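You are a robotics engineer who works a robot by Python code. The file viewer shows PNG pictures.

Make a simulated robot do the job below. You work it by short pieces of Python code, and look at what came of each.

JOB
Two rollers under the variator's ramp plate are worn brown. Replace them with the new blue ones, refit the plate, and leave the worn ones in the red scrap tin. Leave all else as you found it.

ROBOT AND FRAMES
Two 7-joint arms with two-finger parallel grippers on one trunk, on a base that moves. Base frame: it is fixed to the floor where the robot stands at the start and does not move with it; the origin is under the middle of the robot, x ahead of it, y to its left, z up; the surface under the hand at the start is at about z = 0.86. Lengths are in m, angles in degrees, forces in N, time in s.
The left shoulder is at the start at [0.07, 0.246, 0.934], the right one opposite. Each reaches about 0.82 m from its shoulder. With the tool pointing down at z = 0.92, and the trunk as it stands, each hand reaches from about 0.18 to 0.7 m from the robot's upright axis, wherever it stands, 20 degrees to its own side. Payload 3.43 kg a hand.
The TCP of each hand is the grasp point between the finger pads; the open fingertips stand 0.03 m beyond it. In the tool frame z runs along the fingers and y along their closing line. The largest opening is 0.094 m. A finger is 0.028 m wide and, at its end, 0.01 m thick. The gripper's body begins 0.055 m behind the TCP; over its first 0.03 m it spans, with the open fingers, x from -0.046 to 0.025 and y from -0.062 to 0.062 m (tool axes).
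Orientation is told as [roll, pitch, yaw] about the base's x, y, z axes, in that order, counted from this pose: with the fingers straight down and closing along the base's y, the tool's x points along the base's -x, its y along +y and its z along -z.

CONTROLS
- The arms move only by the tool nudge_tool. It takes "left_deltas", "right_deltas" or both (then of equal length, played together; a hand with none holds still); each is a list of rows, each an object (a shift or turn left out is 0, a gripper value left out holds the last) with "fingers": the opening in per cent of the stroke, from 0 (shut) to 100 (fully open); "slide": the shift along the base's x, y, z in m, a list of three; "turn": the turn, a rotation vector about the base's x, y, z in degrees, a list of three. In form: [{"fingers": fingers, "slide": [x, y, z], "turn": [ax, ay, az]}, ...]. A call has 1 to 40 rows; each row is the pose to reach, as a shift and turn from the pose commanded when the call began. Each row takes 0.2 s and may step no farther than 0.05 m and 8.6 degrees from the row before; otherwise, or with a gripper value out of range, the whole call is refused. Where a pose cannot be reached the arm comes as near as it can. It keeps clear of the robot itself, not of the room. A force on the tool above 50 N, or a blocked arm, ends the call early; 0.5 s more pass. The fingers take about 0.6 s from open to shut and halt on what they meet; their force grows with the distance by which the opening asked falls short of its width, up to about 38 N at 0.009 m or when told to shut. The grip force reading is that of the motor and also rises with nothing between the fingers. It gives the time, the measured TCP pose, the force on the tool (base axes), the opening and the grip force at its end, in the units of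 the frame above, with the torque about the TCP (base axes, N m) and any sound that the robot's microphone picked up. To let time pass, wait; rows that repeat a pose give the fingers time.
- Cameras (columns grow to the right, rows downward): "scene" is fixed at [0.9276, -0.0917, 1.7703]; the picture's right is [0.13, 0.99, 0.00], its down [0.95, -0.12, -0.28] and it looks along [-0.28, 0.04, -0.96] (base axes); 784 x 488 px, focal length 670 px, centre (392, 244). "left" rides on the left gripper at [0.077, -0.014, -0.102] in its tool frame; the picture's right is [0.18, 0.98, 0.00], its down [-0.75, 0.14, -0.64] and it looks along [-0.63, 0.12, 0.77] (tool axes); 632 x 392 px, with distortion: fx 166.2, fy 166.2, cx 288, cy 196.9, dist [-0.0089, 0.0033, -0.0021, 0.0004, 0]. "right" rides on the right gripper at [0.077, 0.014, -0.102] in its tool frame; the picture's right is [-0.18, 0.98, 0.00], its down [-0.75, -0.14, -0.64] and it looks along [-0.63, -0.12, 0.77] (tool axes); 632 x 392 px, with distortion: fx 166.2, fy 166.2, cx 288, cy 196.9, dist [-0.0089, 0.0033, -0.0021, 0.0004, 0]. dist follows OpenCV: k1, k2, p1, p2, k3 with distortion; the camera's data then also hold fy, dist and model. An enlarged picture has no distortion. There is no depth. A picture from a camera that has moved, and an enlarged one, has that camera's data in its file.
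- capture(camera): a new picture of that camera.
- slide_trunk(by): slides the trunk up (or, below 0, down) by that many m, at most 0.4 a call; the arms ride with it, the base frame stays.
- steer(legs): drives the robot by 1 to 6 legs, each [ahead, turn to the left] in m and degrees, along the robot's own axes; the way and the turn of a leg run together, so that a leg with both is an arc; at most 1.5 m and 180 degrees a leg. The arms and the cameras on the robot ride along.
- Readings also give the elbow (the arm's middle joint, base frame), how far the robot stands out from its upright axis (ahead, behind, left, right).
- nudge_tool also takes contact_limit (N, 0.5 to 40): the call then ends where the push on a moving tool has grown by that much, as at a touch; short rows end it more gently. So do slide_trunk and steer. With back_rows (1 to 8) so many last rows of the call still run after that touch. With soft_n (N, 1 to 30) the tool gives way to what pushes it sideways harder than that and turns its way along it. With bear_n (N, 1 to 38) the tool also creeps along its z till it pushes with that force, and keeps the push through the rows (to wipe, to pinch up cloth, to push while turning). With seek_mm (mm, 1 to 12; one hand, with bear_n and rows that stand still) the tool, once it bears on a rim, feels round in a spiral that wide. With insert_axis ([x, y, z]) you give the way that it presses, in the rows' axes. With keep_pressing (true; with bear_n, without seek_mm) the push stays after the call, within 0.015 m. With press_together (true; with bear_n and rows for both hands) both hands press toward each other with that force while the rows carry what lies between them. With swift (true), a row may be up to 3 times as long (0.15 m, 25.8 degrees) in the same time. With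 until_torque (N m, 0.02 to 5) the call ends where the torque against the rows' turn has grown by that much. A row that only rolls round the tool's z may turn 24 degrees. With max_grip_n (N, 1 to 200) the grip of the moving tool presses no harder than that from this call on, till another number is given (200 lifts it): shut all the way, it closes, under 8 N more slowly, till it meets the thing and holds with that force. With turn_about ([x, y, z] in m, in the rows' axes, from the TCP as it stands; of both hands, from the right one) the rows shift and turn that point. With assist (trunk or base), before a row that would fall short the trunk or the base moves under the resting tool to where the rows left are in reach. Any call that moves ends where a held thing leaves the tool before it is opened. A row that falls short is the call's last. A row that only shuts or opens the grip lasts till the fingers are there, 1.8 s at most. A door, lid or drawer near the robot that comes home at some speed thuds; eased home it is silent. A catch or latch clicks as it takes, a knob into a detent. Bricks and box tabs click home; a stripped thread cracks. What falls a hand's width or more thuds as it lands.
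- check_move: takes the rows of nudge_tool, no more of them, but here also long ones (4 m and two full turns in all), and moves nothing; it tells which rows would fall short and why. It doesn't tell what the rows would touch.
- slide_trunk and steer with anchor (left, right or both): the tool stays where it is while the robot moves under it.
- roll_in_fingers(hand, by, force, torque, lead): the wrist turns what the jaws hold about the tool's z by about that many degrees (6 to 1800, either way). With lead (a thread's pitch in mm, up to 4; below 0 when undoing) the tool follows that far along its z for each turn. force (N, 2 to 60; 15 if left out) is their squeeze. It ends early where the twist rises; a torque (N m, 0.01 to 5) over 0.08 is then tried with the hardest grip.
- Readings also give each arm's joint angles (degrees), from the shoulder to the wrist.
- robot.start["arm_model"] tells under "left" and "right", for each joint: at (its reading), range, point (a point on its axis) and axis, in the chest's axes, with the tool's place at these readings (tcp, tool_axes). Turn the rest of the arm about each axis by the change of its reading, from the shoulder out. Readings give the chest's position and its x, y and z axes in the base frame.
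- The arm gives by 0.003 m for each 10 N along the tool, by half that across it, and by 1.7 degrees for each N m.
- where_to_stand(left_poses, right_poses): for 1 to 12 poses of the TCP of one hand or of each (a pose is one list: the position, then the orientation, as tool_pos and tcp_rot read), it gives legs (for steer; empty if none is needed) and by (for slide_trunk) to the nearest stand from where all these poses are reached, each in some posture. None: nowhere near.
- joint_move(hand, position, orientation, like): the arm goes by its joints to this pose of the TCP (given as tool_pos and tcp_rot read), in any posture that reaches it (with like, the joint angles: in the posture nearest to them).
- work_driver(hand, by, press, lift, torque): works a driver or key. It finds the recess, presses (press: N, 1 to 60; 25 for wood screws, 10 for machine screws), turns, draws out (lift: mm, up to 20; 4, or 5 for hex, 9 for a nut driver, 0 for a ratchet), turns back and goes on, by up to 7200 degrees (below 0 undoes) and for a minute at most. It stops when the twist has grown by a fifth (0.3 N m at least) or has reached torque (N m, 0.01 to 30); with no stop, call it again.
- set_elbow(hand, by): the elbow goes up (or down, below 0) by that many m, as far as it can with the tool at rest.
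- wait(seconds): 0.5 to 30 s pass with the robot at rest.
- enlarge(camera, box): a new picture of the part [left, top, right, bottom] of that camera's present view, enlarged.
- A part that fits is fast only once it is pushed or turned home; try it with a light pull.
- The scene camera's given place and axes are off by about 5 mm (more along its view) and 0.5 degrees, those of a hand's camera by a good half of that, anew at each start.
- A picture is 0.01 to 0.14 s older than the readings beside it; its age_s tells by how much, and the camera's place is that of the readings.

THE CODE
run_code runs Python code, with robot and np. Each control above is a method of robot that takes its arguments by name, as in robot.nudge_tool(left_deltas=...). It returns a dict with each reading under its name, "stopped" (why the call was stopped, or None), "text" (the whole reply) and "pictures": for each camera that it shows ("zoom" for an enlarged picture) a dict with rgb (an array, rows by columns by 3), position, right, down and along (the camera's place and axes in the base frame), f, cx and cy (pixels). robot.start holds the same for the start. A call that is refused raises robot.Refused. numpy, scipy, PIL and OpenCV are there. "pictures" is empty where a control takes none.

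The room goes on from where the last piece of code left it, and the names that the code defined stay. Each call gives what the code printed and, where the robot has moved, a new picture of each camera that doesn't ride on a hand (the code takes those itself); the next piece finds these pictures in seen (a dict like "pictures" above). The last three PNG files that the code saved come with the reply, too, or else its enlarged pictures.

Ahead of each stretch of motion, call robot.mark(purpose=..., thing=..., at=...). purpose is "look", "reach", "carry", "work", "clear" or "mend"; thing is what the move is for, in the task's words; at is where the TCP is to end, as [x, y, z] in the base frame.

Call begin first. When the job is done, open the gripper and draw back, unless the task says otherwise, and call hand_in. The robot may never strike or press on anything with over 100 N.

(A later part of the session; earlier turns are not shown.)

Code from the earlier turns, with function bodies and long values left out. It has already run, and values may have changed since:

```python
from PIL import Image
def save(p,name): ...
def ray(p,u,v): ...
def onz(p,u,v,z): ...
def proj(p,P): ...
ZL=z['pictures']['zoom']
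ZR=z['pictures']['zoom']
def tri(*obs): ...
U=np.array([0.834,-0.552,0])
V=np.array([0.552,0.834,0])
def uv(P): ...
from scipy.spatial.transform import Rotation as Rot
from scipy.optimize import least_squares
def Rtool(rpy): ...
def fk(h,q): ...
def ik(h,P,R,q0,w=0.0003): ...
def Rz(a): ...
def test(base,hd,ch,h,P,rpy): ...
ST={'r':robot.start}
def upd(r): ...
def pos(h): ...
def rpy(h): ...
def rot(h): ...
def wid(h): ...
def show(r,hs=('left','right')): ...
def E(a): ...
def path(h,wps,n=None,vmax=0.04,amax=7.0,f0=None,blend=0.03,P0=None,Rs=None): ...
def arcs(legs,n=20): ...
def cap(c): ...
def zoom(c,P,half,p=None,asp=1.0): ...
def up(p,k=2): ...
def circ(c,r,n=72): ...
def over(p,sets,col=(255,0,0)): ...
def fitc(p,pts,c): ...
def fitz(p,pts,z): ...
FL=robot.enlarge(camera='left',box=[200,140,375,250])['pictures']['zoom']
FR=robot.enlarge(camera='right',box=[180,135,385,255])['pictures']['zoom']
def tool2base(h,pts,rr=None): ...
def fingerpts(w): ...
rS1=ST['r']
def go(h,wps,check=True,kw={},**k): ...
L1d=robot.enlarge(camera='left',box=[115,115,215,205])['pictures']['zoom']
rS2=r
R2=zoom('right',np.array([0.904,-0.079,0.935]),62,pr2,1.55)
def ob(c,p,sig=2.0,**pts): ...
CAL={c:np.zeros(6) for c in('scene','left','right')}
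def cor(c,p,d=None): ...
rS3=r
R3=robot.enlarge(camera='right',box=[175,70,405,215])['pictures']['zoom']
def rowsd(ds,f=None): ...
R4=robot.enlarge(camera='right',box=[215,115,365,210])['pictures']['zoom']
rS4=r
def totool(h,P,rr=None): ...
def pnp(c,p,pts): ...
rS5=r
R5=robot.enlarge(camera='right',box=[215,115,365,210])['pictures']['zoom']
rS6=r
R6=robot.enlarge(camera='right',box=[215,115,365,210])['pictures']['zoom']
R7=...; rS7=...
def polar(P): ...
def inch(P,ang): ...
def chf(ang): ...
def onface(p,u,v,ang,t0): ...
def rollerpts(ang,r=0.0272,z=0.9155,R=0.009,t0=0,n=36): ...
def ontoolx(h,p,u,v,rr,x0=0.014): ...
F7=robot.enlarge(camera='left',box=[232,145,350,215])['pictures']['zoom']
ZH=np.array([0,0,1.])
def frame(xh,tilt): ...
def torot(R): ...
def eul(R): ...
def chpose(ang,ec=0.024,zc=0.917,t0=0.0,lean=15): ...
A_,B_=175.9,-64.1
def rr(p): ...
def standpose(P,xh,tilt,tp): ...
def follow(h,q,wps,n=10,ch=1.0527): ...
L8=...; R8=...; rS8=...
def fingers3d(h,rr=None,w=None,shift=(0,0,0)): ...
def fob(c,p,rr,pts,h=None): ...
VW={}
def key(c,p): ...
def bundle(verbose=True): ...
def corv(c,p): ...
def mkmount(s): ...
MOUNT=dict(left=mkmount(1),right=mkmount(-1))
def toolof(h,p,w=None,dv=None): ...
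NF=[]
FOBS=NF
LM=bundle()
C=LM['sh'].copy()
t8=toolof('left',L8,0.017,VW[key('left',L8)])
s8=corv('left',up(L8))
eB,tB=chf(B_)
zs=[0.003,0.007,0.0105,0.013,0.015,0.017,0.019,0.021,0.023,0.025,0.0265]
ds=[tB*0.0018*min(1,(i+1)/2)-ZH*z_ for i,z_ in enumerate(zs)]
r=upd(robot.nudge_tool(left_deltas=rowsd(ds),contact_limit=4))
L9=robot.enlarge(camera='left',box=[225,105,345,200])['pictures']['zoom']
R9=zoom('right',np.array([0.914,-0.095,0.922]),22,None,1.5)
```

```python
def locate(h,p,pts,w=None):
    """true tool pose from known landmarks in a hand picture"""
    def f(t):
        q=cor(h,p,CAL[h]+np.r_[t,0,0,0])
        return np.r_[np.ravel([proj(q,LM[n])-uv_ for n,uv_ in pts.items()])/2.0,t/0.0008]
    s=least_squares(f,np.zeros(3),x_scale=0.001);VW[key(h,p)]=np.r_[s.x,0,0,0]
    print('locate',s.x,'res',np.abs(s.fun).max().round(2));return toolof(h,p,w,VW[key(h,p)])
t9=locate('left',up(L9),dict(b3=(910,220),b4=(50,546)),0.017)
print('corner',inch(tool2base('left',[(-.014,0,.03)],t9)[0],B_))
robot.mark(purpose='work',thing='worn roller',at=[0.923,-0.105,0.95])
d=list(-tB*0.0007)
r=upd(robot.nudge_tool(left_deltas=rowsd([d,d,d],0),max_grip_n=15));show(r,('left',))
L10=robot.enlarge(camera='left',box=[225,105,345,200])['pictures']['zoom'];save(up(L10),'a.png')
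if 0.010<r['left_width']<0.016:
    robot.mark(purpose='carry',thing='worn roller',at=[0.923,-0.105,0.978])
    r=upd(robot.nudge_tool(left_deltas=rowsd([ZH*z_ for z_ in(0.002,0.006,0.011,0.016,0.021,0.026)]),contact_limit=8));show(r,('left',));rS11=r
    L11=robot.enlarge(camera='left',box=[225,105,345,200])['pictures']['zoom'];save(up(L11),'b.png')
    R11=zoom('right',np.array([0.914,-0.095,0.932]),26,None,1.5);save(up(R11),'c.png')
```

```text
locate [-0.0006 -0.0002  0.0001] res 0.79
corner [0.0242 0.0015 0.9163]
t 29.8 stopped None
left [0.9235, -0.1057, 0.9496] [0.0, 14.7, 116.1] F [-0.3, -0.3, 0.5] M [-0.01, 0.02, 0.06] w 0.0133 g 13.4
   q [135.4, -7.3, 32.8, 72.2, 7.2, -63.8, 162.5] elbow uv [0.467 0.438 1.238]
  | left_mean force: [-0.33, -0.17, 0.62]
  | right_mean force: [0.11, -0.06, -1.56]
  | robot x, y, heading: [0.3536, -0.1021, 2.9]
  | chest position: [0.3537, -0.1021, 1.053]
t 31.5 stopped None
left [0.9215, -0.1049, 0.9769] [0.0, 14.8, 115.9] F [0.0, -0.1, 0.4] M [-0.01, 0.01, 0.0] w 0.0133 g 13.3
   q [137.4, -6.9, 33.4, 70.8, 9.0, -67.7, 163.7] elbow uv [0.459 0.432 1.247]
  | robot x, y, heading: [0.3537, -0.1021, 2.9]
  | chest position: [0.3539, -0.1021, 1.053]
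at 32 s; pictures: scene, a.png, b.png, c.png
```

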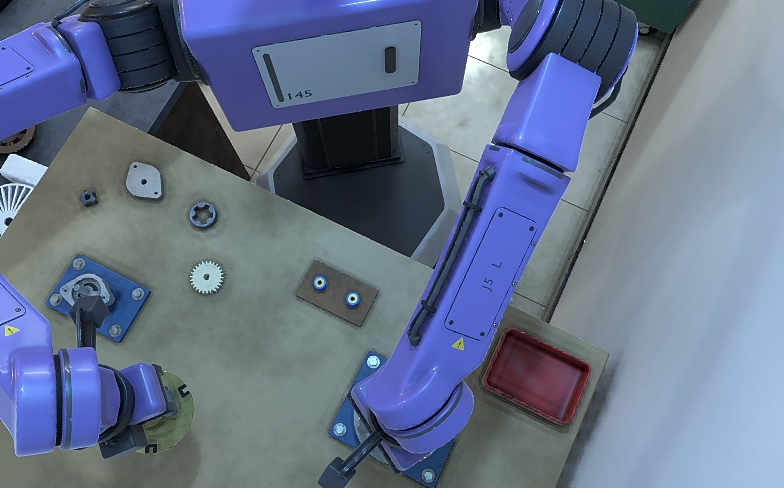

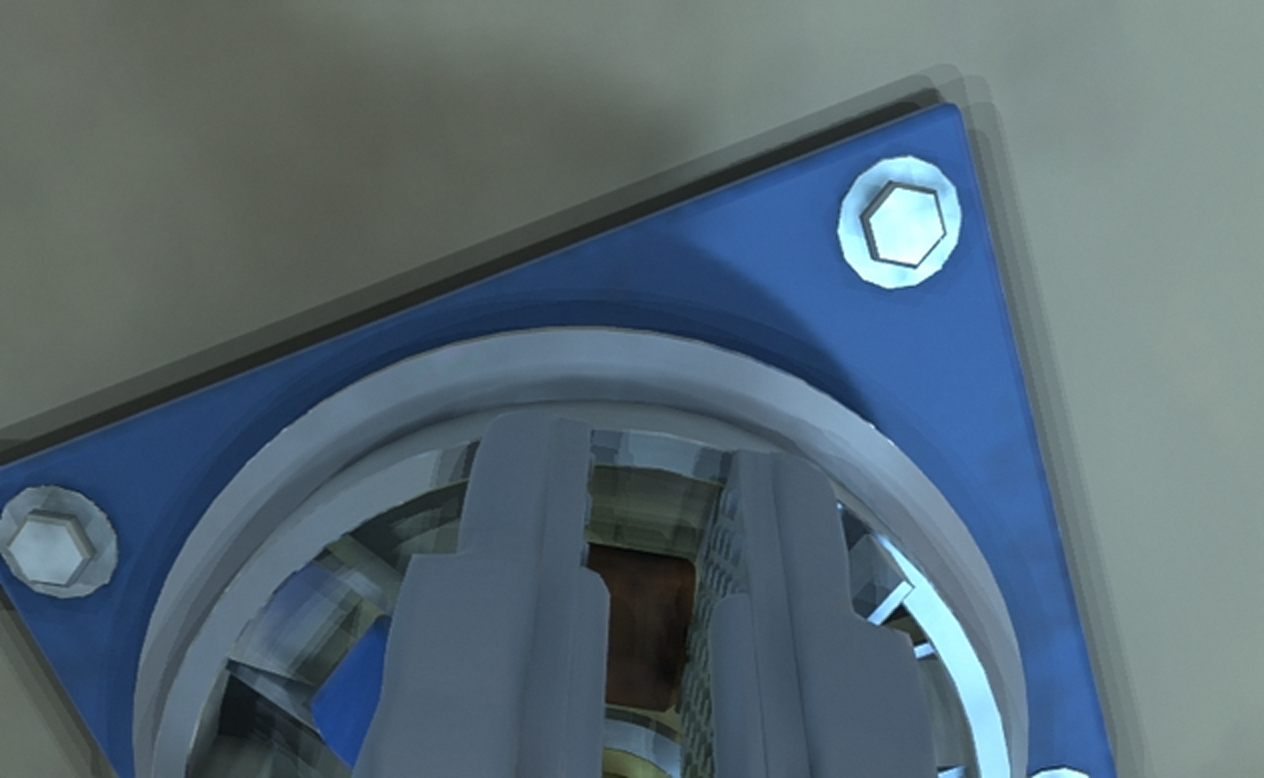

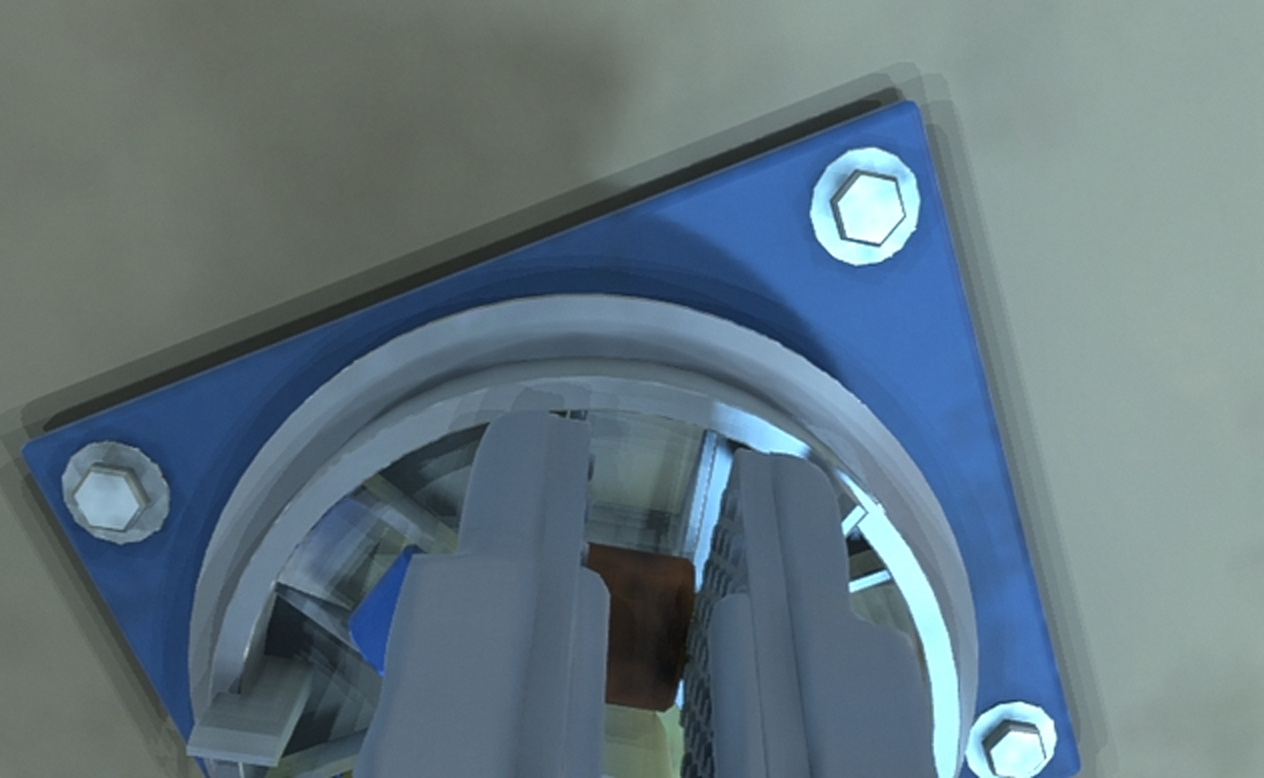

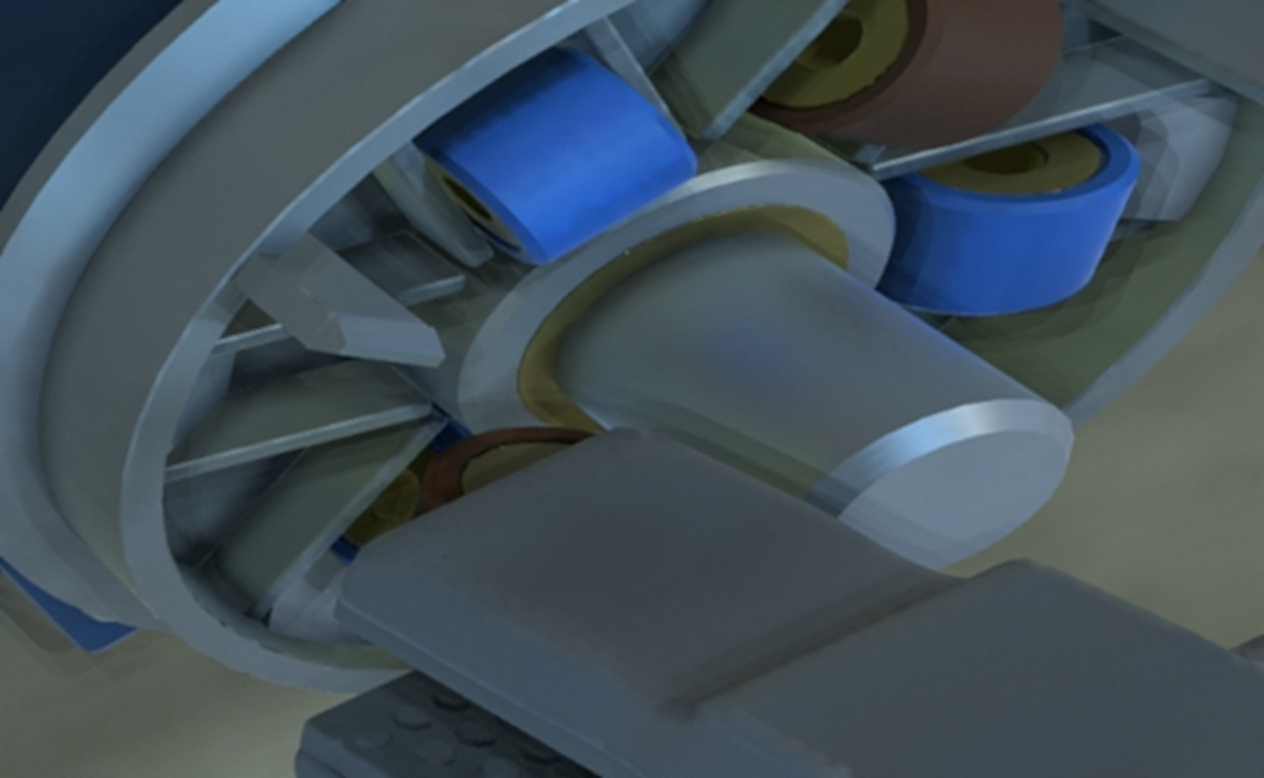

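```python
t11=locate('left',up(L11),dict(b3=(870,208),b4=(108,500),b1=(1016,750)),0.0133)
print('corner',inch(tool2base('left',[(-.014,0,.03)],t11)[0],B_))
Zt=robot.enlarge(camera='scene',box=[460,310,620,440])['pictures']['zoom'];sT=cor('scene',Zt)
print('tin corner top',tri((sT,181,282),(corv('left',up(L1d)),1030,478)),tri((sT,279,68),(corv('left',up(L1d)),1190,292)))
cs=np.array([uv(onz(sT,u,v,0.882)) for u,v in[(279,68),(580,210),(498,427),(177,280)]]);print(cs,cs.mean(0))
def uvz(u,v,z): return u*U+v*V+ZH*z
Pt=uvz(cs.mean(0)[0]+0.006,0.556,0.0)
P0=np.array(t11['left_tool_pos'])
wps=[(P0+[0,0,0.045],(0,13,112),None),(Pt+[0.005,-0.03,1.0],(0,2,62),None),(Pt+[0,0,0.96],(0,0,55),None),(Pt+[0,0,0.906],(0,0,55),None)]
follow('left',ST['r']['left_joint angles'],[w[:2] for w in wps]);print(Pt)
```

```text
locate [-0.0002  0.0001 -0.0003] res 0.66
corner [0.0244 0.0014 0.9425]
tin corner top (array([0.8844, 0.034 , 0.8826]), [0.0002, 0.0002]) (array([0.8164, 0.078 , 0.8903]), [0.001, 0.001])
[[0.6361 0.5175 0.882 ]
 [0.6358 0.6306 0.882 ]
 [0.7157 0.6323 0.882 ]
 [0.7187 0.5149 0.882 ]] [0.6766 0.5738 0.882 ]
[ 0.924 -0.105  1.02 ] [  0  13 112] q [138.  -7.  35.  64.  12. -80. 165.] 0.0 0.0 el [0.46 0.43 1.25] maxv 0.434
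[0.881 0.057 1.   ] [ 0  2 62] q [143.  16.  37.  85.  -7. -87. 119.] 0.0 0.0 el [0.38 0.51 1.26] maxv 0.515
[0.876 0.087 0.96 ] [ 0  0 55] q [141.  21.  35.  92. -16. -81. 111.] 0.0 0.0 el [0.36 0.53 1.25] maxv 0.534
[0.876 0.087 0.906] [ 0  0 55] q [137.  20.  33.  94. -22. -72. 110.] 0.0 0.0 el [0.38 0.54 1.24] maxv 0.543
[0.8762 0.0869 0.    ]
at 32 s; pictures: 098_zoom.png
```

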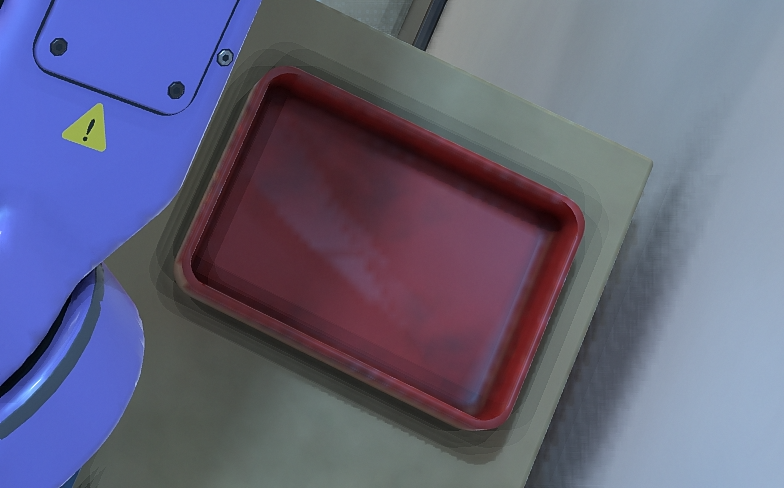

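```python
CMD={'left':(np.array(t11['left_tool_pos']),E(t11['left_tcp_rot']))}
def go(h,wps,check=True,kw={},extra=None,**k):
    P0,Rs=CMD[h]
    rows=path(h,wps,P0=P0,Rs=Rs,**k)
    if extra: rows+=[{**rows[-1],**x} for x in extra]
    if check:
        c=robot.check_move(**{h+'_deltas':rows})['text']
        if not c.startswith('every'): print('CHECK',c);return None
    return run(h,rows,**kw)
def run(h,rows,**kw):
    r=upd(robot.nudge_tool(**{h+'_deltas':rows},**kw));show(r,(h,))
    P0,Rs=CMD[h]
    if r['stopped']: CMD[h]=(pos(h),rot(h))
    else: CMD[h]=(P0+np.array(rows[-1].get('slide',[0,0,0])),Rot.from_rotvec(rows[-1].get('turn',[0,0,0]),degrees=True)*Rs)
    print('   cmd',CMD[h][0],CMD[h][1].as_euler('xyz',degrees=True).round(1));return r
Pt=uvz(0.677,0.565,0.0)
wps=[(P0+[0,0,0.045],(0,13,112),None),(Pt+[0.005,-0.03,1.0],(0,2,62),None),(Pt+[0,0,0.96],(0,0,55),None),(Pt+[0,0,0.903],(0,0,55),None)]
robot.mark(purpose='carry',thing='worn roller',at=[float(x) for x in wps[-1][0]])
r=go('left',wps,blend=0.025)
if r and not r['stopped']:
    Lt=robot.enlarge(camera='left',box=[175,60,405,215])['pictures']['zoom'];save(up(Lt),'a.png')
```

```text
t 35.3 stopped None
left [0.8748, 0.0984, 0.9052] [-0.2, -0.3, 54.7] F [1.2, 0.7, 4.8] M [0.08, -0.08, -0.02] w 0.0133 g 13.0
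   q [137.5, 21.0, 31.7, 94.6, -22.2, -71.0, 108.0] elbow uv [0.372 0.544 1.239]
  | robot x, y, heading: [0.3537, -0.1021, 2.9]
  | chest position: [0.3534, -0.1021, 1.0531]
   cmd [0.8765 0.0975 0.903 ] [ 0.  0. 55.]
at 35 s; pictures: scene, a.png
```

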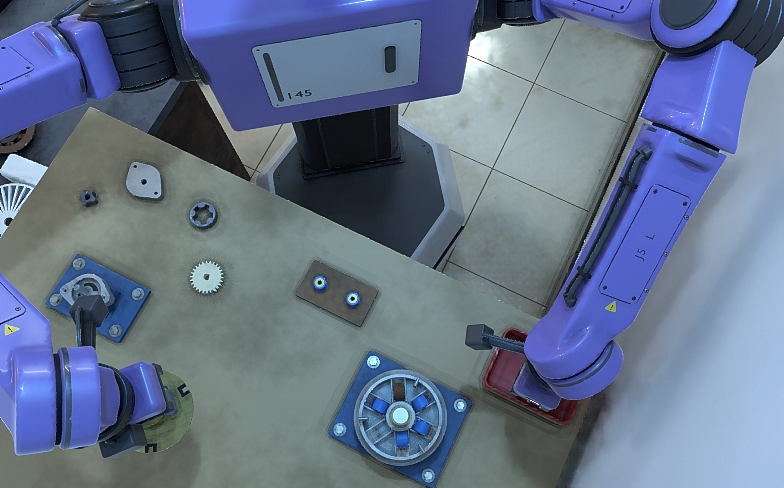

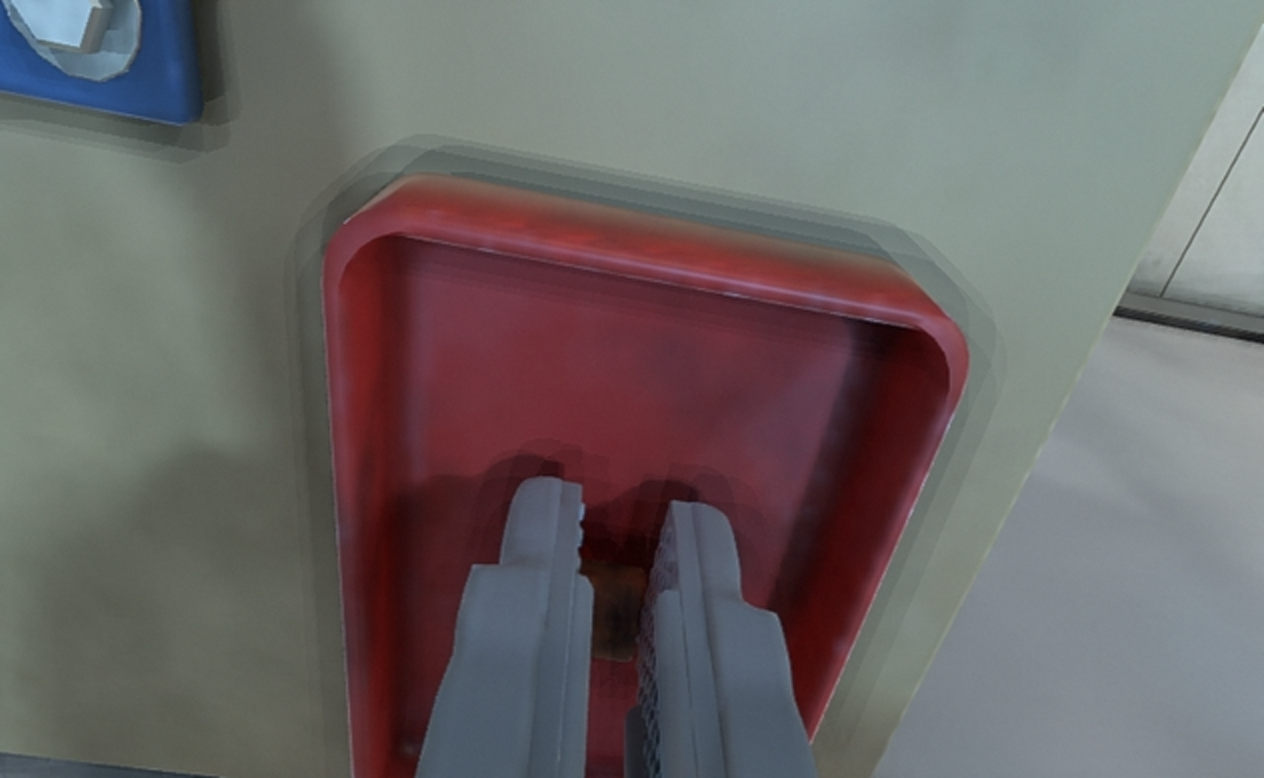

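```python
robot.mark(purpose='clear',thing='worn roller',at=[0.8765,0.0975,0.905])
r=run('left',rowsd([(0,0,0.0012),(0,0,0.002)],24))
Pg,ag=chpose(A_,zc=0.916,t0=0.0013);Ph,ah=chpose(A_,zc=0.9425,t0=0.0013)
robot.mark(purpose='reach',thing='worn roller',at=[float(x) for x in Pg])
P0=CMD['left'][0]
r=go('left',[(P0+[0,0,0.06],(0,0,52),24),(P0+[0,-0.04,0.105],(0,4,38),17),(Ph+[0,0.01,0.04],(0,14,0),17),(Ph,ah,17)],blend=0.025,f0=24)
if r:
    L12=robot.enlarge(camera='left',box=[215,95,355,205])['pictures']['zoom'];save(up(L12),'a.png')
    R12=zoom('right',np.array([0.895,-0.078,0.93]),26,None,1.5);save(up(R12),'b.png')
    L12w=robot.enlarge(camera='left',box=[175,40,405,215])['pictures']['zoom'];save(up(L12w),'c.png')
```

```text
t 36.2 stopped None
left [0.8756, 0.0961, 0.9058] [0.2, 0.0, 54.6] F [0.1, 0.6, 0.3] M [0.0, 0.01, 0.03] w 0.0225 g 0.0
   q [137.3, 20.8, 31.8, 94.1, -21.6, -71.8, 107.9] elbow uv [0.371 0.544 1.24 ]
  | robot x, y, heading: [0.3537, -0.1021, 2.9]
  | chest position: [0.354, -0.102, 1.053]
   cmd [0.8765 0.0975 0.905 ] [ 0.  0. 55.]
t 39.7 stopped None
left [0.8786, -0.0789, 0.9758] [0.3, 15.1, -4.0] F [-0.3, 0.0, -0.1] M [-0.03, -0.02, 0.0] w 0.0159 g 0.1
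   q [121.0, -1.5, 55.2, 57.9, 2.1, -114.2, 76.0] elbow uv [0.487 0.476 1.19 ]
  | robot x, y, heading: [0.3537, -0.1021, 2.9]
  | chest position: [0.3542, -0.1013, 1.0544]
   cmd [ 0.8798 -0.0773  0.9751] [ 0.  15.  -4.1]
at 40 s; pictures: scene, a.png, b.png, c.png
```

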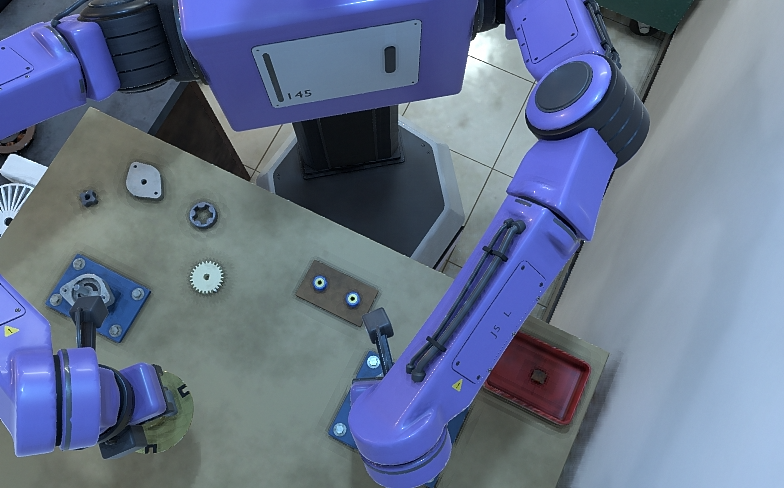

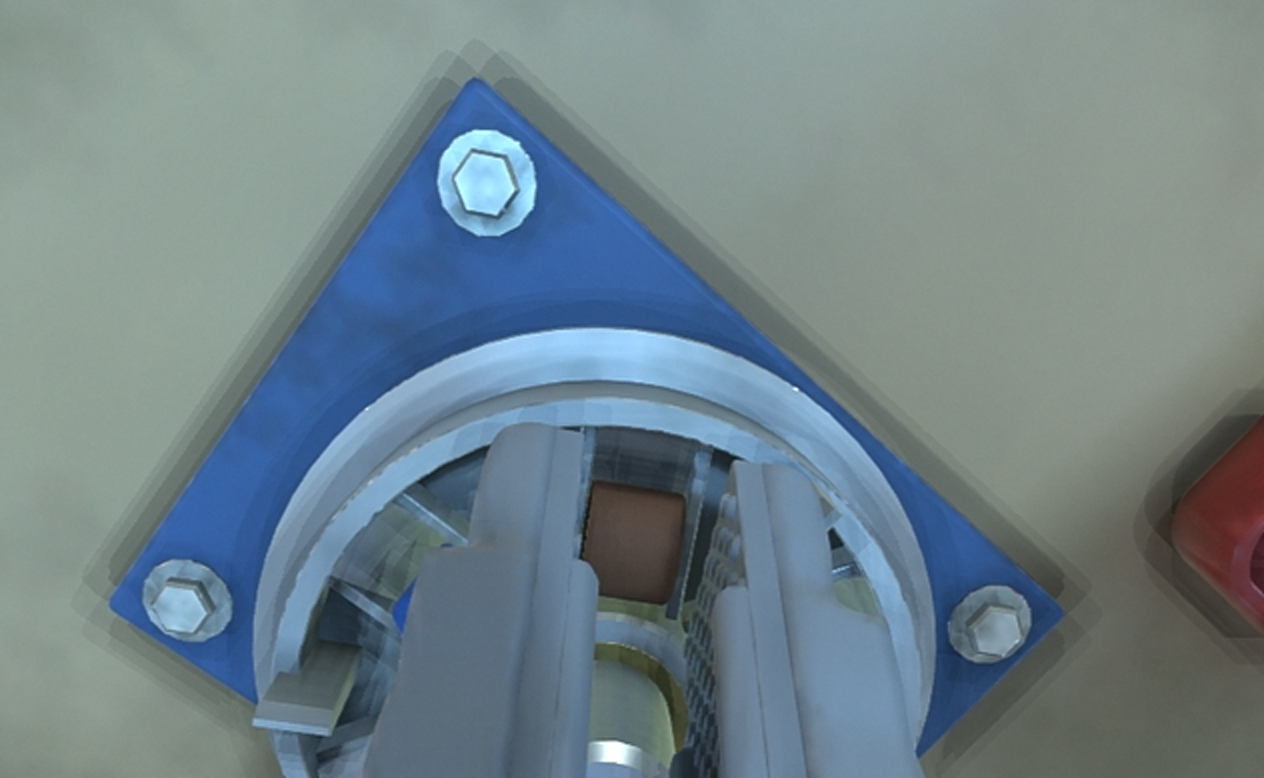

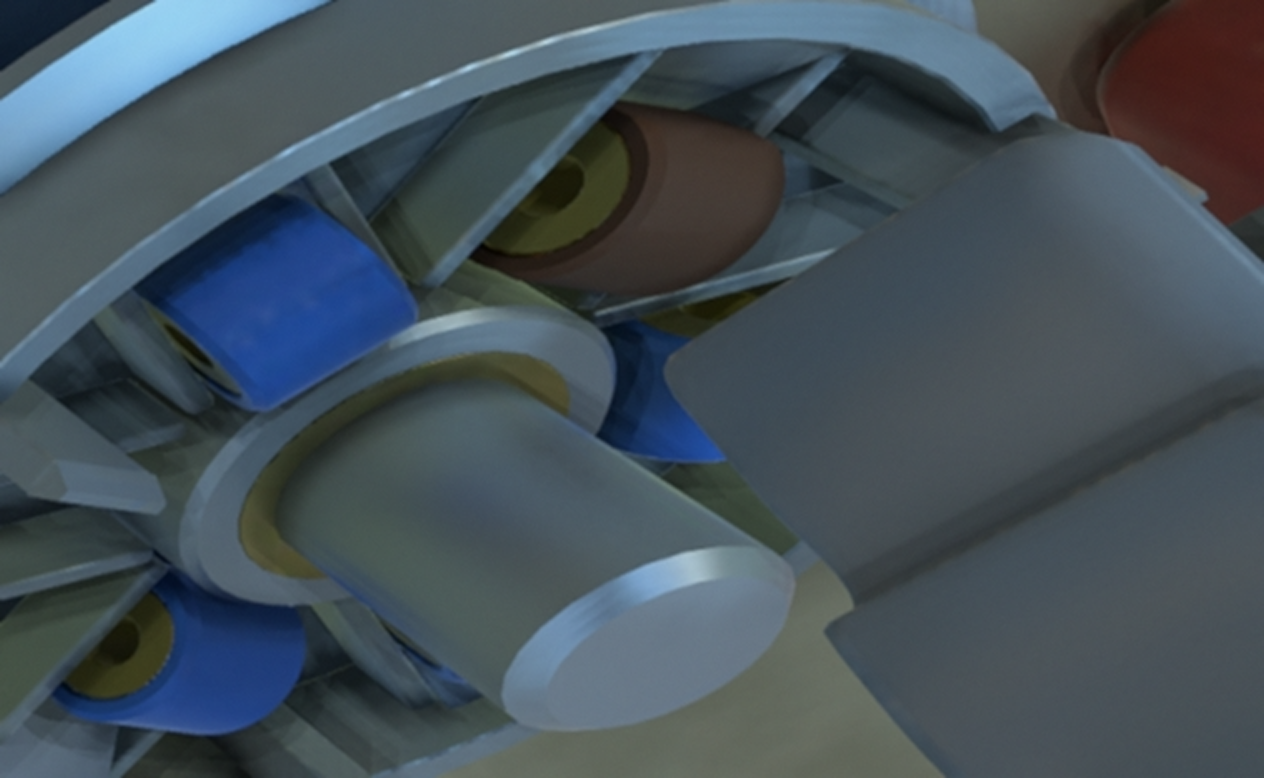

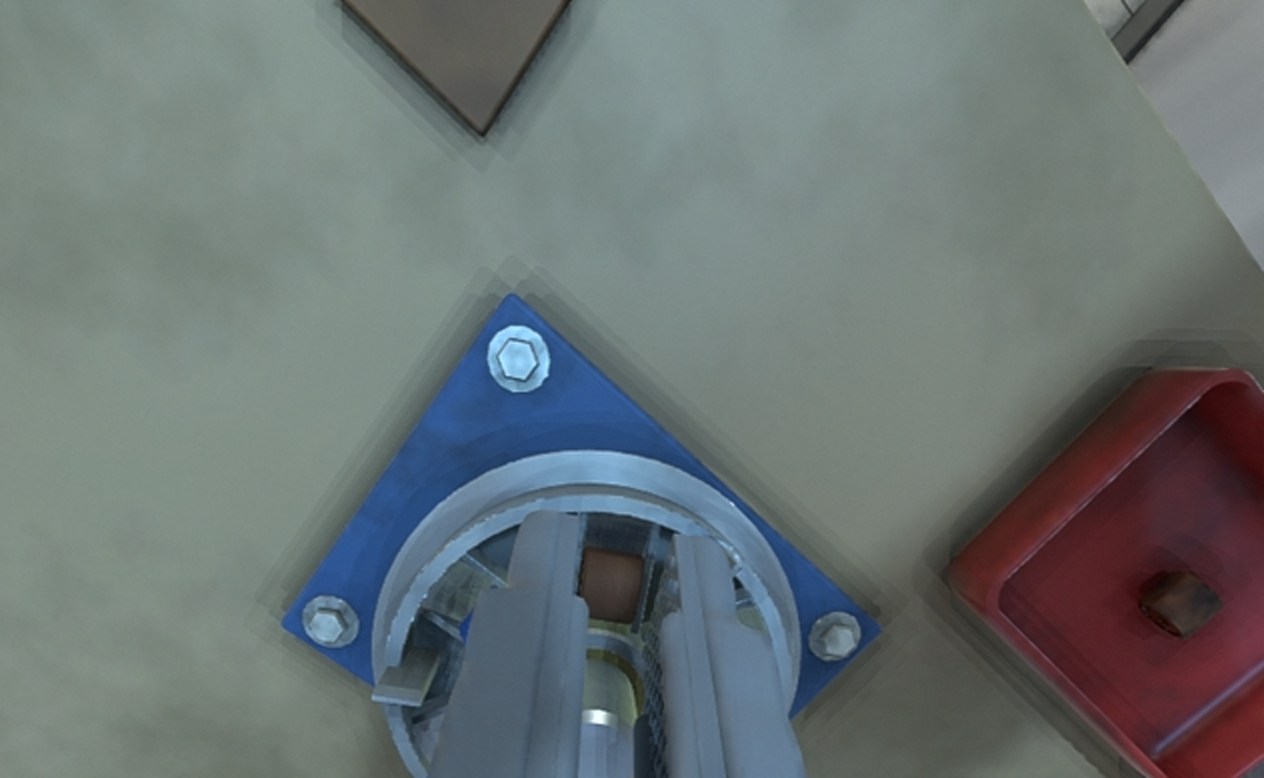

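```python
ob('left',up(L12),2.0,b1=(485,183),b3=(179,607),b2=(995,632))
ob('left',up(L12w),2.0,b1=(517,360),b3=(324,627),b2=(840,641))
fob('left',up(L12),toolof('left',L12,0.0159),{(1,-1):(582,433),(1,1):(734,462)})
ob('left',up(L11),2.0,b3=(870,208),b4=(108,500),b1=(1016,750))
LM=bundle(False);C=LM['sh'].copy();print(C,LM['w5'],LM['r1'],LM['r2'])
t12=toolof('left',L12,0.0159,VW[key('left',L12)]);print(t12,VW[key('left',L12)])
print('corner',inch(tool2base('left',[(-.014,0,.03)],t12)[0],A_))
s12=corv('left',up(L12))
print('wall',[inch(onz(s12,u,v,LM['w5'][2]),A_) for u,v in[(671,614),(688,530),(703,450)]])
print('roller edges',[inch(onz(s12,u,v,z_),A_) for u,v,z_ in[(685,520,0.9215),(678,560,0.923),(592,500,0.92),(587,550,0.923),(640,487,0.917),(630,600,0.911)]])
for p,w_,pts in((up(L12),0.0159,[(582,433),(734,462)]),(up(L8),0.017,[(573,419),(753,453)]),(up(L11),0.0133,[(590,422),(736,449)])):
    t_=toolof('left',p,w_);print(w_,[ontoolx('left',cor('left',p),u,v,t_) for u,v in pts])
```

```text
cost 31.766842153041104 max 1.9534350836700674
scene [ 0.004   0.002   0.0051 -0.006  -0.0032  0.0035] [0.003  0.0032 0.0023 0.0035 0.0034 0.0023]
left [ 0.0015 -0.0033  0.0051 -0.0039  0.0034 -0.0036] [0.0003 0.0008 0.0013 0.0026 0.0016 0.0017]
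right [ 0.0043 -0.0037  0.0012 -0.0077  0.0007 -0.0032] [0.0004 0.0008 0.0012 0.0034 0.0022 0.0021]
finger [ 0.0139  0.0293  0.0008  0.0008 -0.0007]
[ 0.9094 -0.0782  0.9485] [ 0.9096 -0.0982  0.9135] [ 0.7206 -0.1627  0.8781] [ 0.7484 -0.1211  0.8781]
{'left_tool_pos': array([ 0.8797, -0.0779,  0.9743]), 'left_tcp_rot': array([ 0.19  , 15.0313, -4.0128]), 'left_width': 0.0159} [-0.      0.0003  0.0003 -0.0002  0.0001 -0.0004]
corner [0.0239 0.0017 0.9417]
wall [array([ 0.018 , -0.0083,  0.9135]), array([ 0.0318, -0.0083,  0.9135]), array([ 0.0441, -0.0081,  0.9135])]
roller edges [array([ 0.0353, -0.0065,  0.9215]), array([ 0.0297, -0.0065,  0.923 ]), array([0.0355, 0.0071, 0.92  ]), array([0.029 , 0.0068, 0.923 ]), array([0.0379, 0.0004, 0.917 ]), array([ 0.0184, -0.0018,  0.911 ])]
0.0159 [array([ 0.014 , -0.0092,  0.0294]), array([0.014 , 0.0089, 0.0288])]
0.017 [array([ 0.014 , -0.0093,  0.0295]), array([0.014 , 0.0092, 0.029 ])]
0.0133 [array([ 0.014 , -0.0075,  0.0295]), array([0.014 , 0.0074, 0.0292])]
at 40 s; pictures: none, as the robot has not moved
```

```python
CMD['left']=(np.array(t12['left_tool_pos']),E(t12['left_tcp_rot']))
eA,tA=chf(A_)
zs=[0.003,0.007,0.0105,0.013,0.015,0.017,0.019,0.021,0.023,0.0253]
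ds=[(-tA*0.0008+eA*0.0005)*min(1,(i+1)/2)-ZH*z_ for i,z_ in enumerate(zs)]
r=run('left',rowsd(ds),contact_limit=4)
L13=robot.enlarge(camera='left',box=[215,95,355,205])['pictures']['zoom'];save(up(L13),'a.png')
if not r['stopped'] and np.linalg.norm(r['left_contact_force'])<3:
    robot.mark(purpose='work',thing='worn roller',at=[float(x) for x in CMD['left'][0]])
    d=list(-tA*0.0003)
    r=run('left',rowsd([d,d,d],0),max_grip_n=15)
    if 0.010<r['left_width']<0.016:
        robot.mark(purpose='carry',thing='worn roller',at=[float(x) for x in CMD['left'][0]+ZH*0.026])
        r=run('left',rowsd([ZH*z_ for z_ in(0.002,0.006,0.011,0.016,0.021,0.026)]),contact_limit=8)
        L14=robot.enlarge(camera='left',box=[215,95,355,205])['pictures']['zoom'];save(up(L14),'b.png')
        R14=zoom('right',np.array([0.895,-0.078,0.93]),26,None,1.5);save(up(R14),'c.png')
```

```text
t 42.1 stopped None
left [0.8771, -0.0774, 0.9509] [0.3, 15.0, -4.0] F [0.0, -0.5, 1.1] M [0.01, -0.02, 0.0] w 0.0159 g 0.0
   q [119.6, -1.1, 54.1, 60.2, -0.8, -109.6, 74.0] elbow uv [0.488 0.481 1.183]
  | robot x, y, heading: [0.3537, -0.1021, 2.9]
  | chest position: [0.3541, -0.1012, 1.0544]
   cmd [ 0.8792 -0.0771  0.949 ] [ 0.2 15.  -4. ]
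t 43.1 stopped None
left [0.8774, -0.0769, 0.9506] [-0.1, 15.1, -4.2] F [-0.2, 1.2, 0.3] M [0.01, 0.02, 0.01] w 0.0131 g 13.9
   q [119.6, -0.9, 54.1, 60.2, -0.8, -109.5, 73.7] elbow uv [0.487 0.483 1.181]
  | left_mean force: [-0.1, 0.44, 0.63]
  | right_mean force: [-0.27, -0.09, -1.39]
  | robot x, y, heading: [0.3537, -0.1021, 2.9]
  | chest position: [0.354, -0.1012, 1.0544]
   cmd [ 0.8793 -0.0768  0.949 ] [ 0.2 15.  -4. ]
t 44.8 stopped None
left [0.8782, -0.0767, 0.9776] [-0.1, 15.1, -4.1] F [-0.7, -0.7, -0.3] M [-0.03, 0.02, -0.04] w 0.0131 g 14.3
   q [121.1, -1.0, 55.7, 58.1, 2.0, -114.4, 76.2] elbow uv [0.486 0.478 1.189]
  | robot x, y, heading: [0.3537, -0.1021, 2.9]
  | chest position: [0.3543, -0.1021, 1.0533]
   cmd [ 0.8793 -0.0768  0.975 ] [ 0.2 15.  -4. ]
at 45 s; pictures: scene, a.png, b.png, c.png
```

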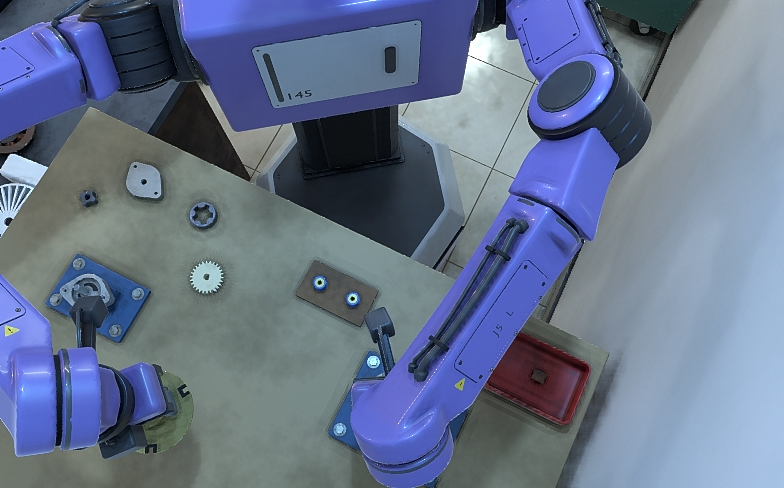

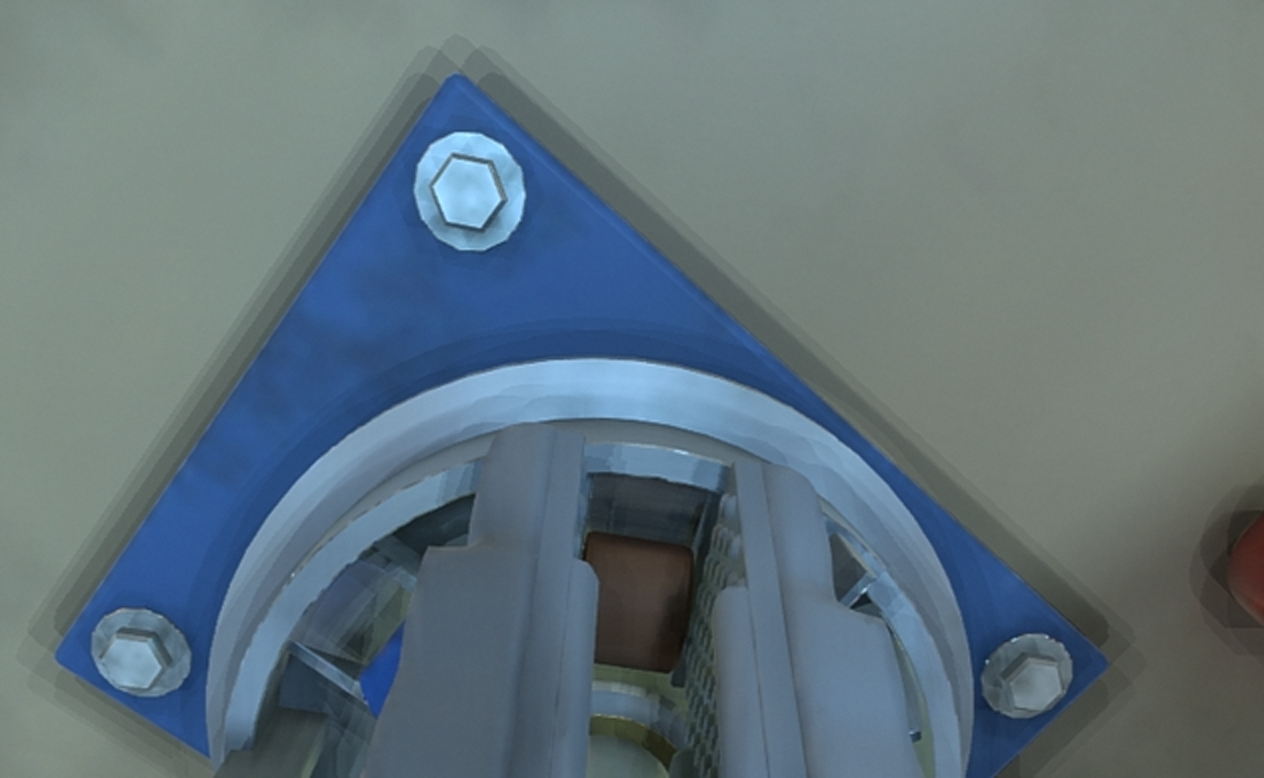

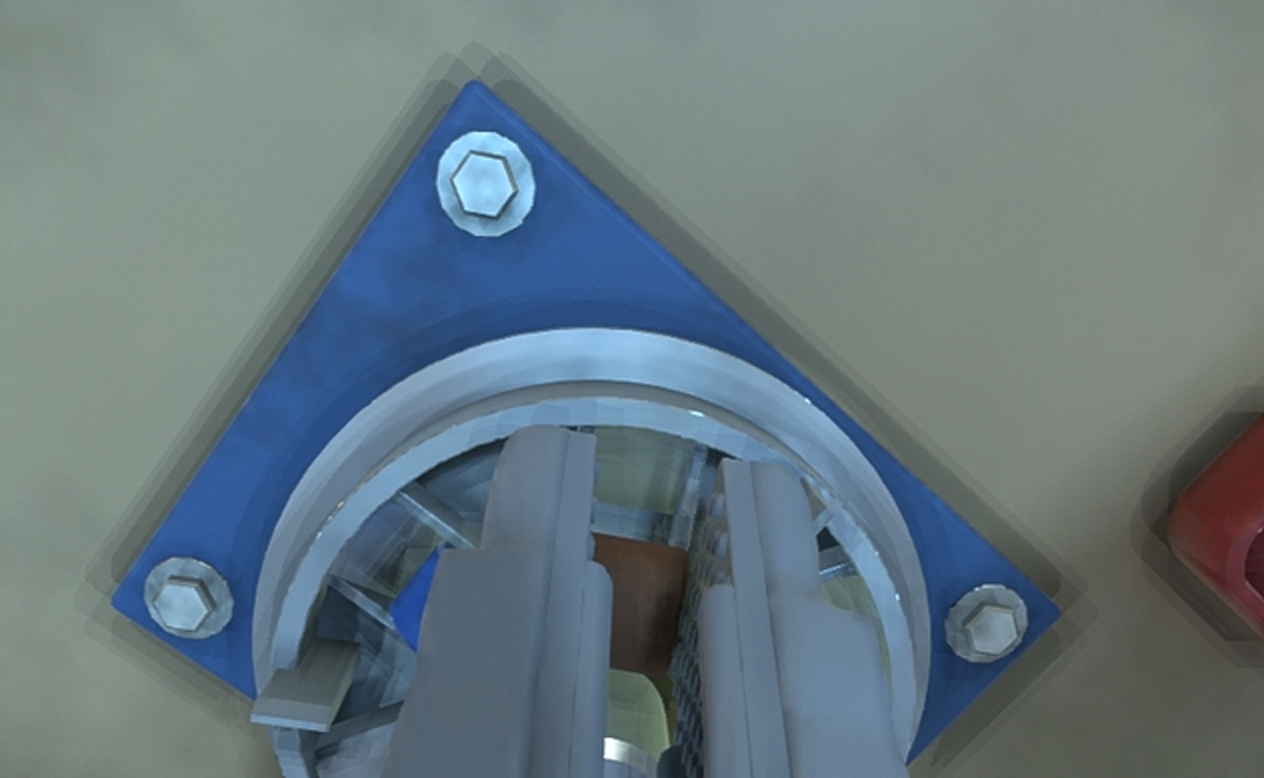

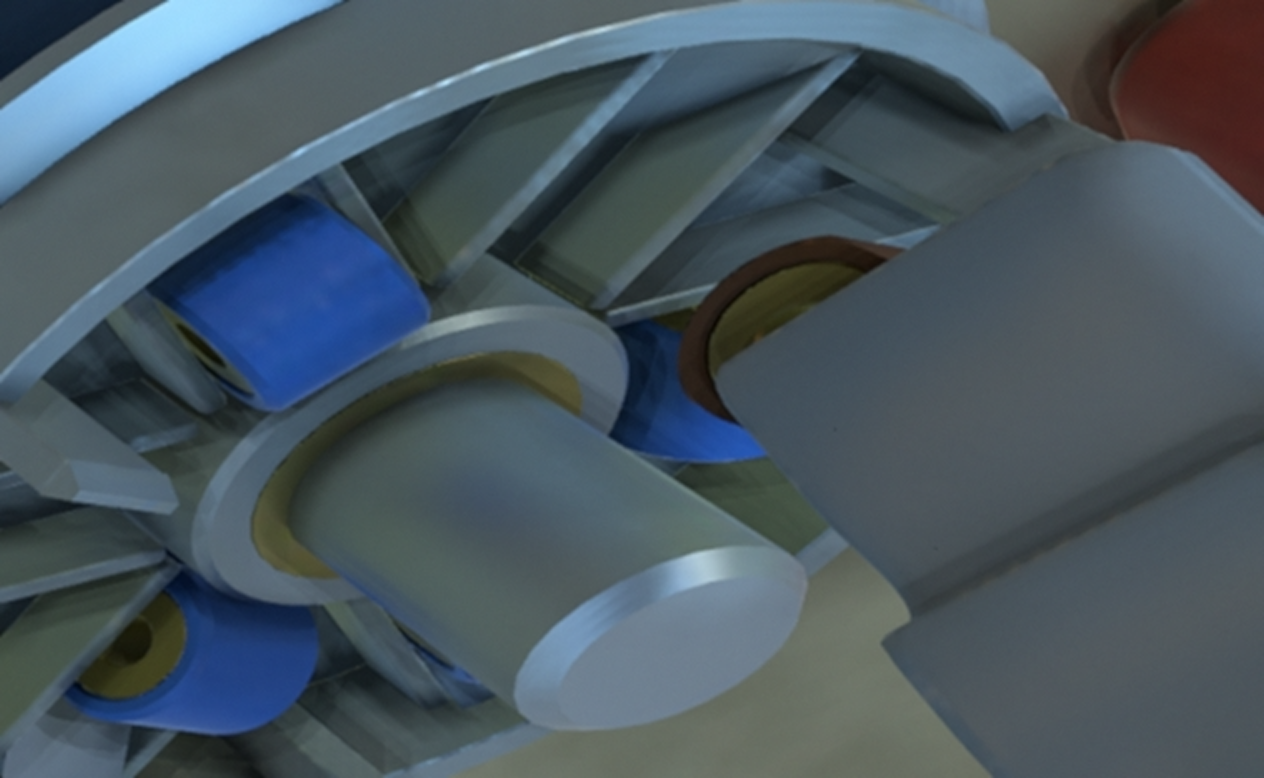

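```python
ZB_=0.8639
Pt2=uvz(0.677,0.544,0.0)
tinw=[(CMD['left'][0]+[0,0.002,0.04],(0,13,0)),(Pt2+[0,-0.03,0.995],(0,2,33)),(Pt2+[0,0,0.96],(0,0,38)),(Pt2+[0,0,0.9065],(0,0,38))]
q1=follow('left',ST['r']['left_joint angles'],tinw+[(Pt2+[0,0,0.99],(0,0,30))])
for h in(-30,-45,-60):
    print('h',h)
    r2=LM['r2'];r1=LM['r1']
    seq=[standpose([*r2[:2],ZB_+0.008],h+180,28,[0,0,.03]),standpose([*r2[:2],ZB_+0.011],h+180,-45,[0,0,.03]),standpose([*r2[:2],0.877],h+270,15,[0,0,.03]),chpose(A_),
     standpose([*r1[:2],ZB_+0.008],h+180,28,[0,0,.03]),standpose([*r1[:2],ZB_+0.011],h+180,-45,[0,0,.03]),standpose([*r1[:2],0.877],h+270,15,[0,0,.03]),chpose(B_)]
    follow('left',q1,seq)
```

```text
[ 0.879 -0.075  1.015] [ 0 13  0] q [ 125.   -0.   56.   57.    5. -117.   81.] 0.0 0.0 el [0.48 0.47 1.21] maxv 0.478
[0.865 0.05  0.995] [ 0  2 33] q [141.  21.  43.  89. -13. -89.  97.] 0.0 0.0 el [0.37 0.53 1.25] maxv 0.531
[0.865 0.08  0.96 ] [ 0  0 38] q [141.  24.  38.  94. -20. -82.  98.] 0.0 0.0 el [0.36 0.54 1.25] maxv 0.543
[0.865 0.08  0.906] [ 0  0 38] q [136.  23.  37.  97. -26. -74.  97.] 0.0 0.0 el [0.37 0.55 1.23] maxv 0.552
[0.865 0.08  0.99 ] [ 0  0 30] q [142.  25.  41.  92. -17. -88.  93.] 0.0 0.0 el [0.35 0.54 1.25] maxv 0.551
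h -30
[ 0.761 -0.128  0.898] [  0.  28. -30.] q [ 117.   -7.   59.   74.    0. -113.   68.] 0.0 0.0 el [0.51 0.46 1.17] maxv 0.541
[ 0.73  -0.111  0.896] [  0. -45. -30.] q [ 130.   20.   59.  139. -113.  -61.  123.] 0.0001 0.0 el [0.4  0.54 1.22] maxv 0.543
[ 0.752 -0.114  0.906] [ 0. 15. 60.] q [123.  18.  64. 105. -30. -70. 146.] 0.0 0.0 el [0.42 0.55 1.2 ] maxv 0.546
[ 0.88  -0.076  0.95 ] [ 0. 15. -4.] q [ 108.    5.   74.   60.  -15. -121.   87.] 0.0 0.0 el [0.49 0.51 1.14] maxv 0.549
[ 0.733 -0.17   0.898] [  0.  28. -30.] q [ 105.   -8.   76.   73.   -8. -124.   87.] 0.0 0.0 el [0.52 0.46 1.12] maxv 0.509
[ 0.702 -0.152  0.896] [  0. -45. -30.] q [ 103.   18.   78.  136. -107.  -89.  122.] 0.0 0.0 el [0.45 0.57 1.11] maxv 0.566
[ 0.724 -0.156  0.906] [ 0. 15. 60.] q [103.  16.  84. 105. -44. -86. 167.] 0.0 0.0 el [0.45 0.56 1.12] maxv 0.56
[ 0.922 -0.105  0.95 ] [  0.  15. 116.] q [130.   0.  43.  73.  -9. -66. 172.] 0.0 0.0 el [0.46 0.47 1.22] maxv 0.561
h -45
[ 0.758 -0.131  0.898] [  0.  28. -45.] q [ 117.   -9.   61.   74.   -3. -117.   59.] 0.0 0.0 el [0.51 0.44 1.17] maxv 0.54
[ 0.733 -0.106  0.896] [  0. -45. -45.] q [ 114.   35.   66.  139. -116.  -56.   91.] 0.0001 0.0 el [0.36 0.61 1.14] maxv 0.607
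[ 0.754 -0.116  0.906] [ 0. 15. 45.] q [118.  17.  68. 101. -29. -79. 135.] 0.0 0.0 el [0.43 0.55 1.18] maxv 0.597
[ 0.88  -0.076  0.95 ] [ 0. 15. -4.] q [ 108.    5.   75.   60.  -15. -122.   88.] 0.0 0.0 el [0.49 0.51 1.13] maxv 0.55
[ 0.731 -0.173  0.898] [  0.  28. -45.] q [ 104.  -11.   77.   72.   -9. -131.   80.] 0.0 0.0 el [0.53 0.45 1.11] maxv 0.509
[ 0.706 -0.148  0.896] [  0. -45. -45.] q [  83.   30.   90.  138. -112.  -84.   91.] 0.0 0.0 el [0.4  0.6  1.02] maxv 0.601
[ 0.726 -0.157  0.906] [ 0. 15. 45.] q [ 97.  15.  89. 101. -42. -97. 157.] 0.0 0.0 el [0.46 0.56 1.09] maxv 0.593
[ 0.922 -0.105  0.95 ] [  0.  15. 116.] q [130.   0.  43.  73.  -9. -66. 172.] 0.0 0.0 el [0.46 0.47 1.22] maxv 0.563
h -60
[ 0.755 -0.133  0.898] [  0.  28. -60.] q [ 117.  -11.   63.   76.   -8. -119.   50.] 0.0 0.0 el [0.51 0.44 1.17] maxv 0.54
[ 0.738 -0.103  0.896] [  0. -45. -60.] q [ 102.   44.   75.  136. -105.  -48.   55.] 0.0 0.0 el [0.33 0.63 1.09] maxv 0.629
[ 0.755 -0.117  0.906] [ 0. 15. 30.] q [116.  15.  69.  98. -26. -85. 122.] 0.0 0.0 el [0.44 0.54 1.17] maxv 0.622
[ 0.88  -0.076  0.95 ] [ 0. 15. -4.] q [ 109.    4.   73.   60.  -14. -121.   87.] 0.0 0.0 el [0.49 0.51 1.14] maxv 0.543
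[ 0.728 -0.175  0.898] [  0.  28. -60.] q [ 105.  -13.   78.   73.  -12. -135.   70.] 0.0 0.0 el [0.53 0.43 1.12] maxv 0.506
[ 0.71  -0.144  0.896] [  0. -45. -60.] q [  69.   35.  102.  136. -107.  -77.   60.] 0.0 0.0 el [0.37 0.61 0.97] maxv 0.606
[ 0.727 -0.159  0.906] [ 0. 15. 30.] q [  95.   12.   91.   97.  -38. -103.  144.] 0.0 0.0 el [0.47 0.55 1.08] maxv 0.601
[ 0.922 -0.105  0.95 ] [  0.  15. 116.] q [130.   0.  43.  73.  -9. -66. 172.] 0.0 0.0 el [0.46 0.47 1.22] maxv 0.56
at 45 s; pictures: none, as the robot has not moved
```

```python
t14=locate('left',up(L14),dict(b1=(483,185),b3=(181,605),b2=(992,630)),0.0131)
print('corner',inch(tool2base('left',[(-.014,0,.03)],t14)[0],A_))
CMD['left']=(np.array(t14['left_tool_pos']),E(t14['left_tcp_rot']))
robot.mark(purpose='carry',thing='worn roller',at=[float(x) for x in tinw[-1][0]])
r=go('left',[(P,a,None) for P,a in tinw],blend=0.025)
if r and not r['stopped']:
    Lt=robot.enlarge(camera='left',box=[175,60,405,215])['pictures']['zoom'];save(up(Lt),'a.png')
```

```text
locate [0.     0.0007 0.0005] res 0.82
corner [0.0243 0.0012 0.9436]
t 47.7 stopped None
left [0.8638, 0.0809, 0.9067] [0.1, 0.0, 37.9] F [-0.6, 0.3, 0.1] M [-0.01, -0.06, -0.01] w 0.0131 g 13.9
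   q [135.8, 23.3, 37.2, 96.9, -26.3, -74.0, 98.0] elbow uv [0.37  0.553 1.235]
  | robot x, y, heading: [0.3537, -0.1021, 2.9]
  | chest position: [0.3543, -0.102, 1.0533]
   cmd [0.8649 0.08   0.9065] [ 0.  0. 38.]
at 48 s; pictures: scene, a.png
```

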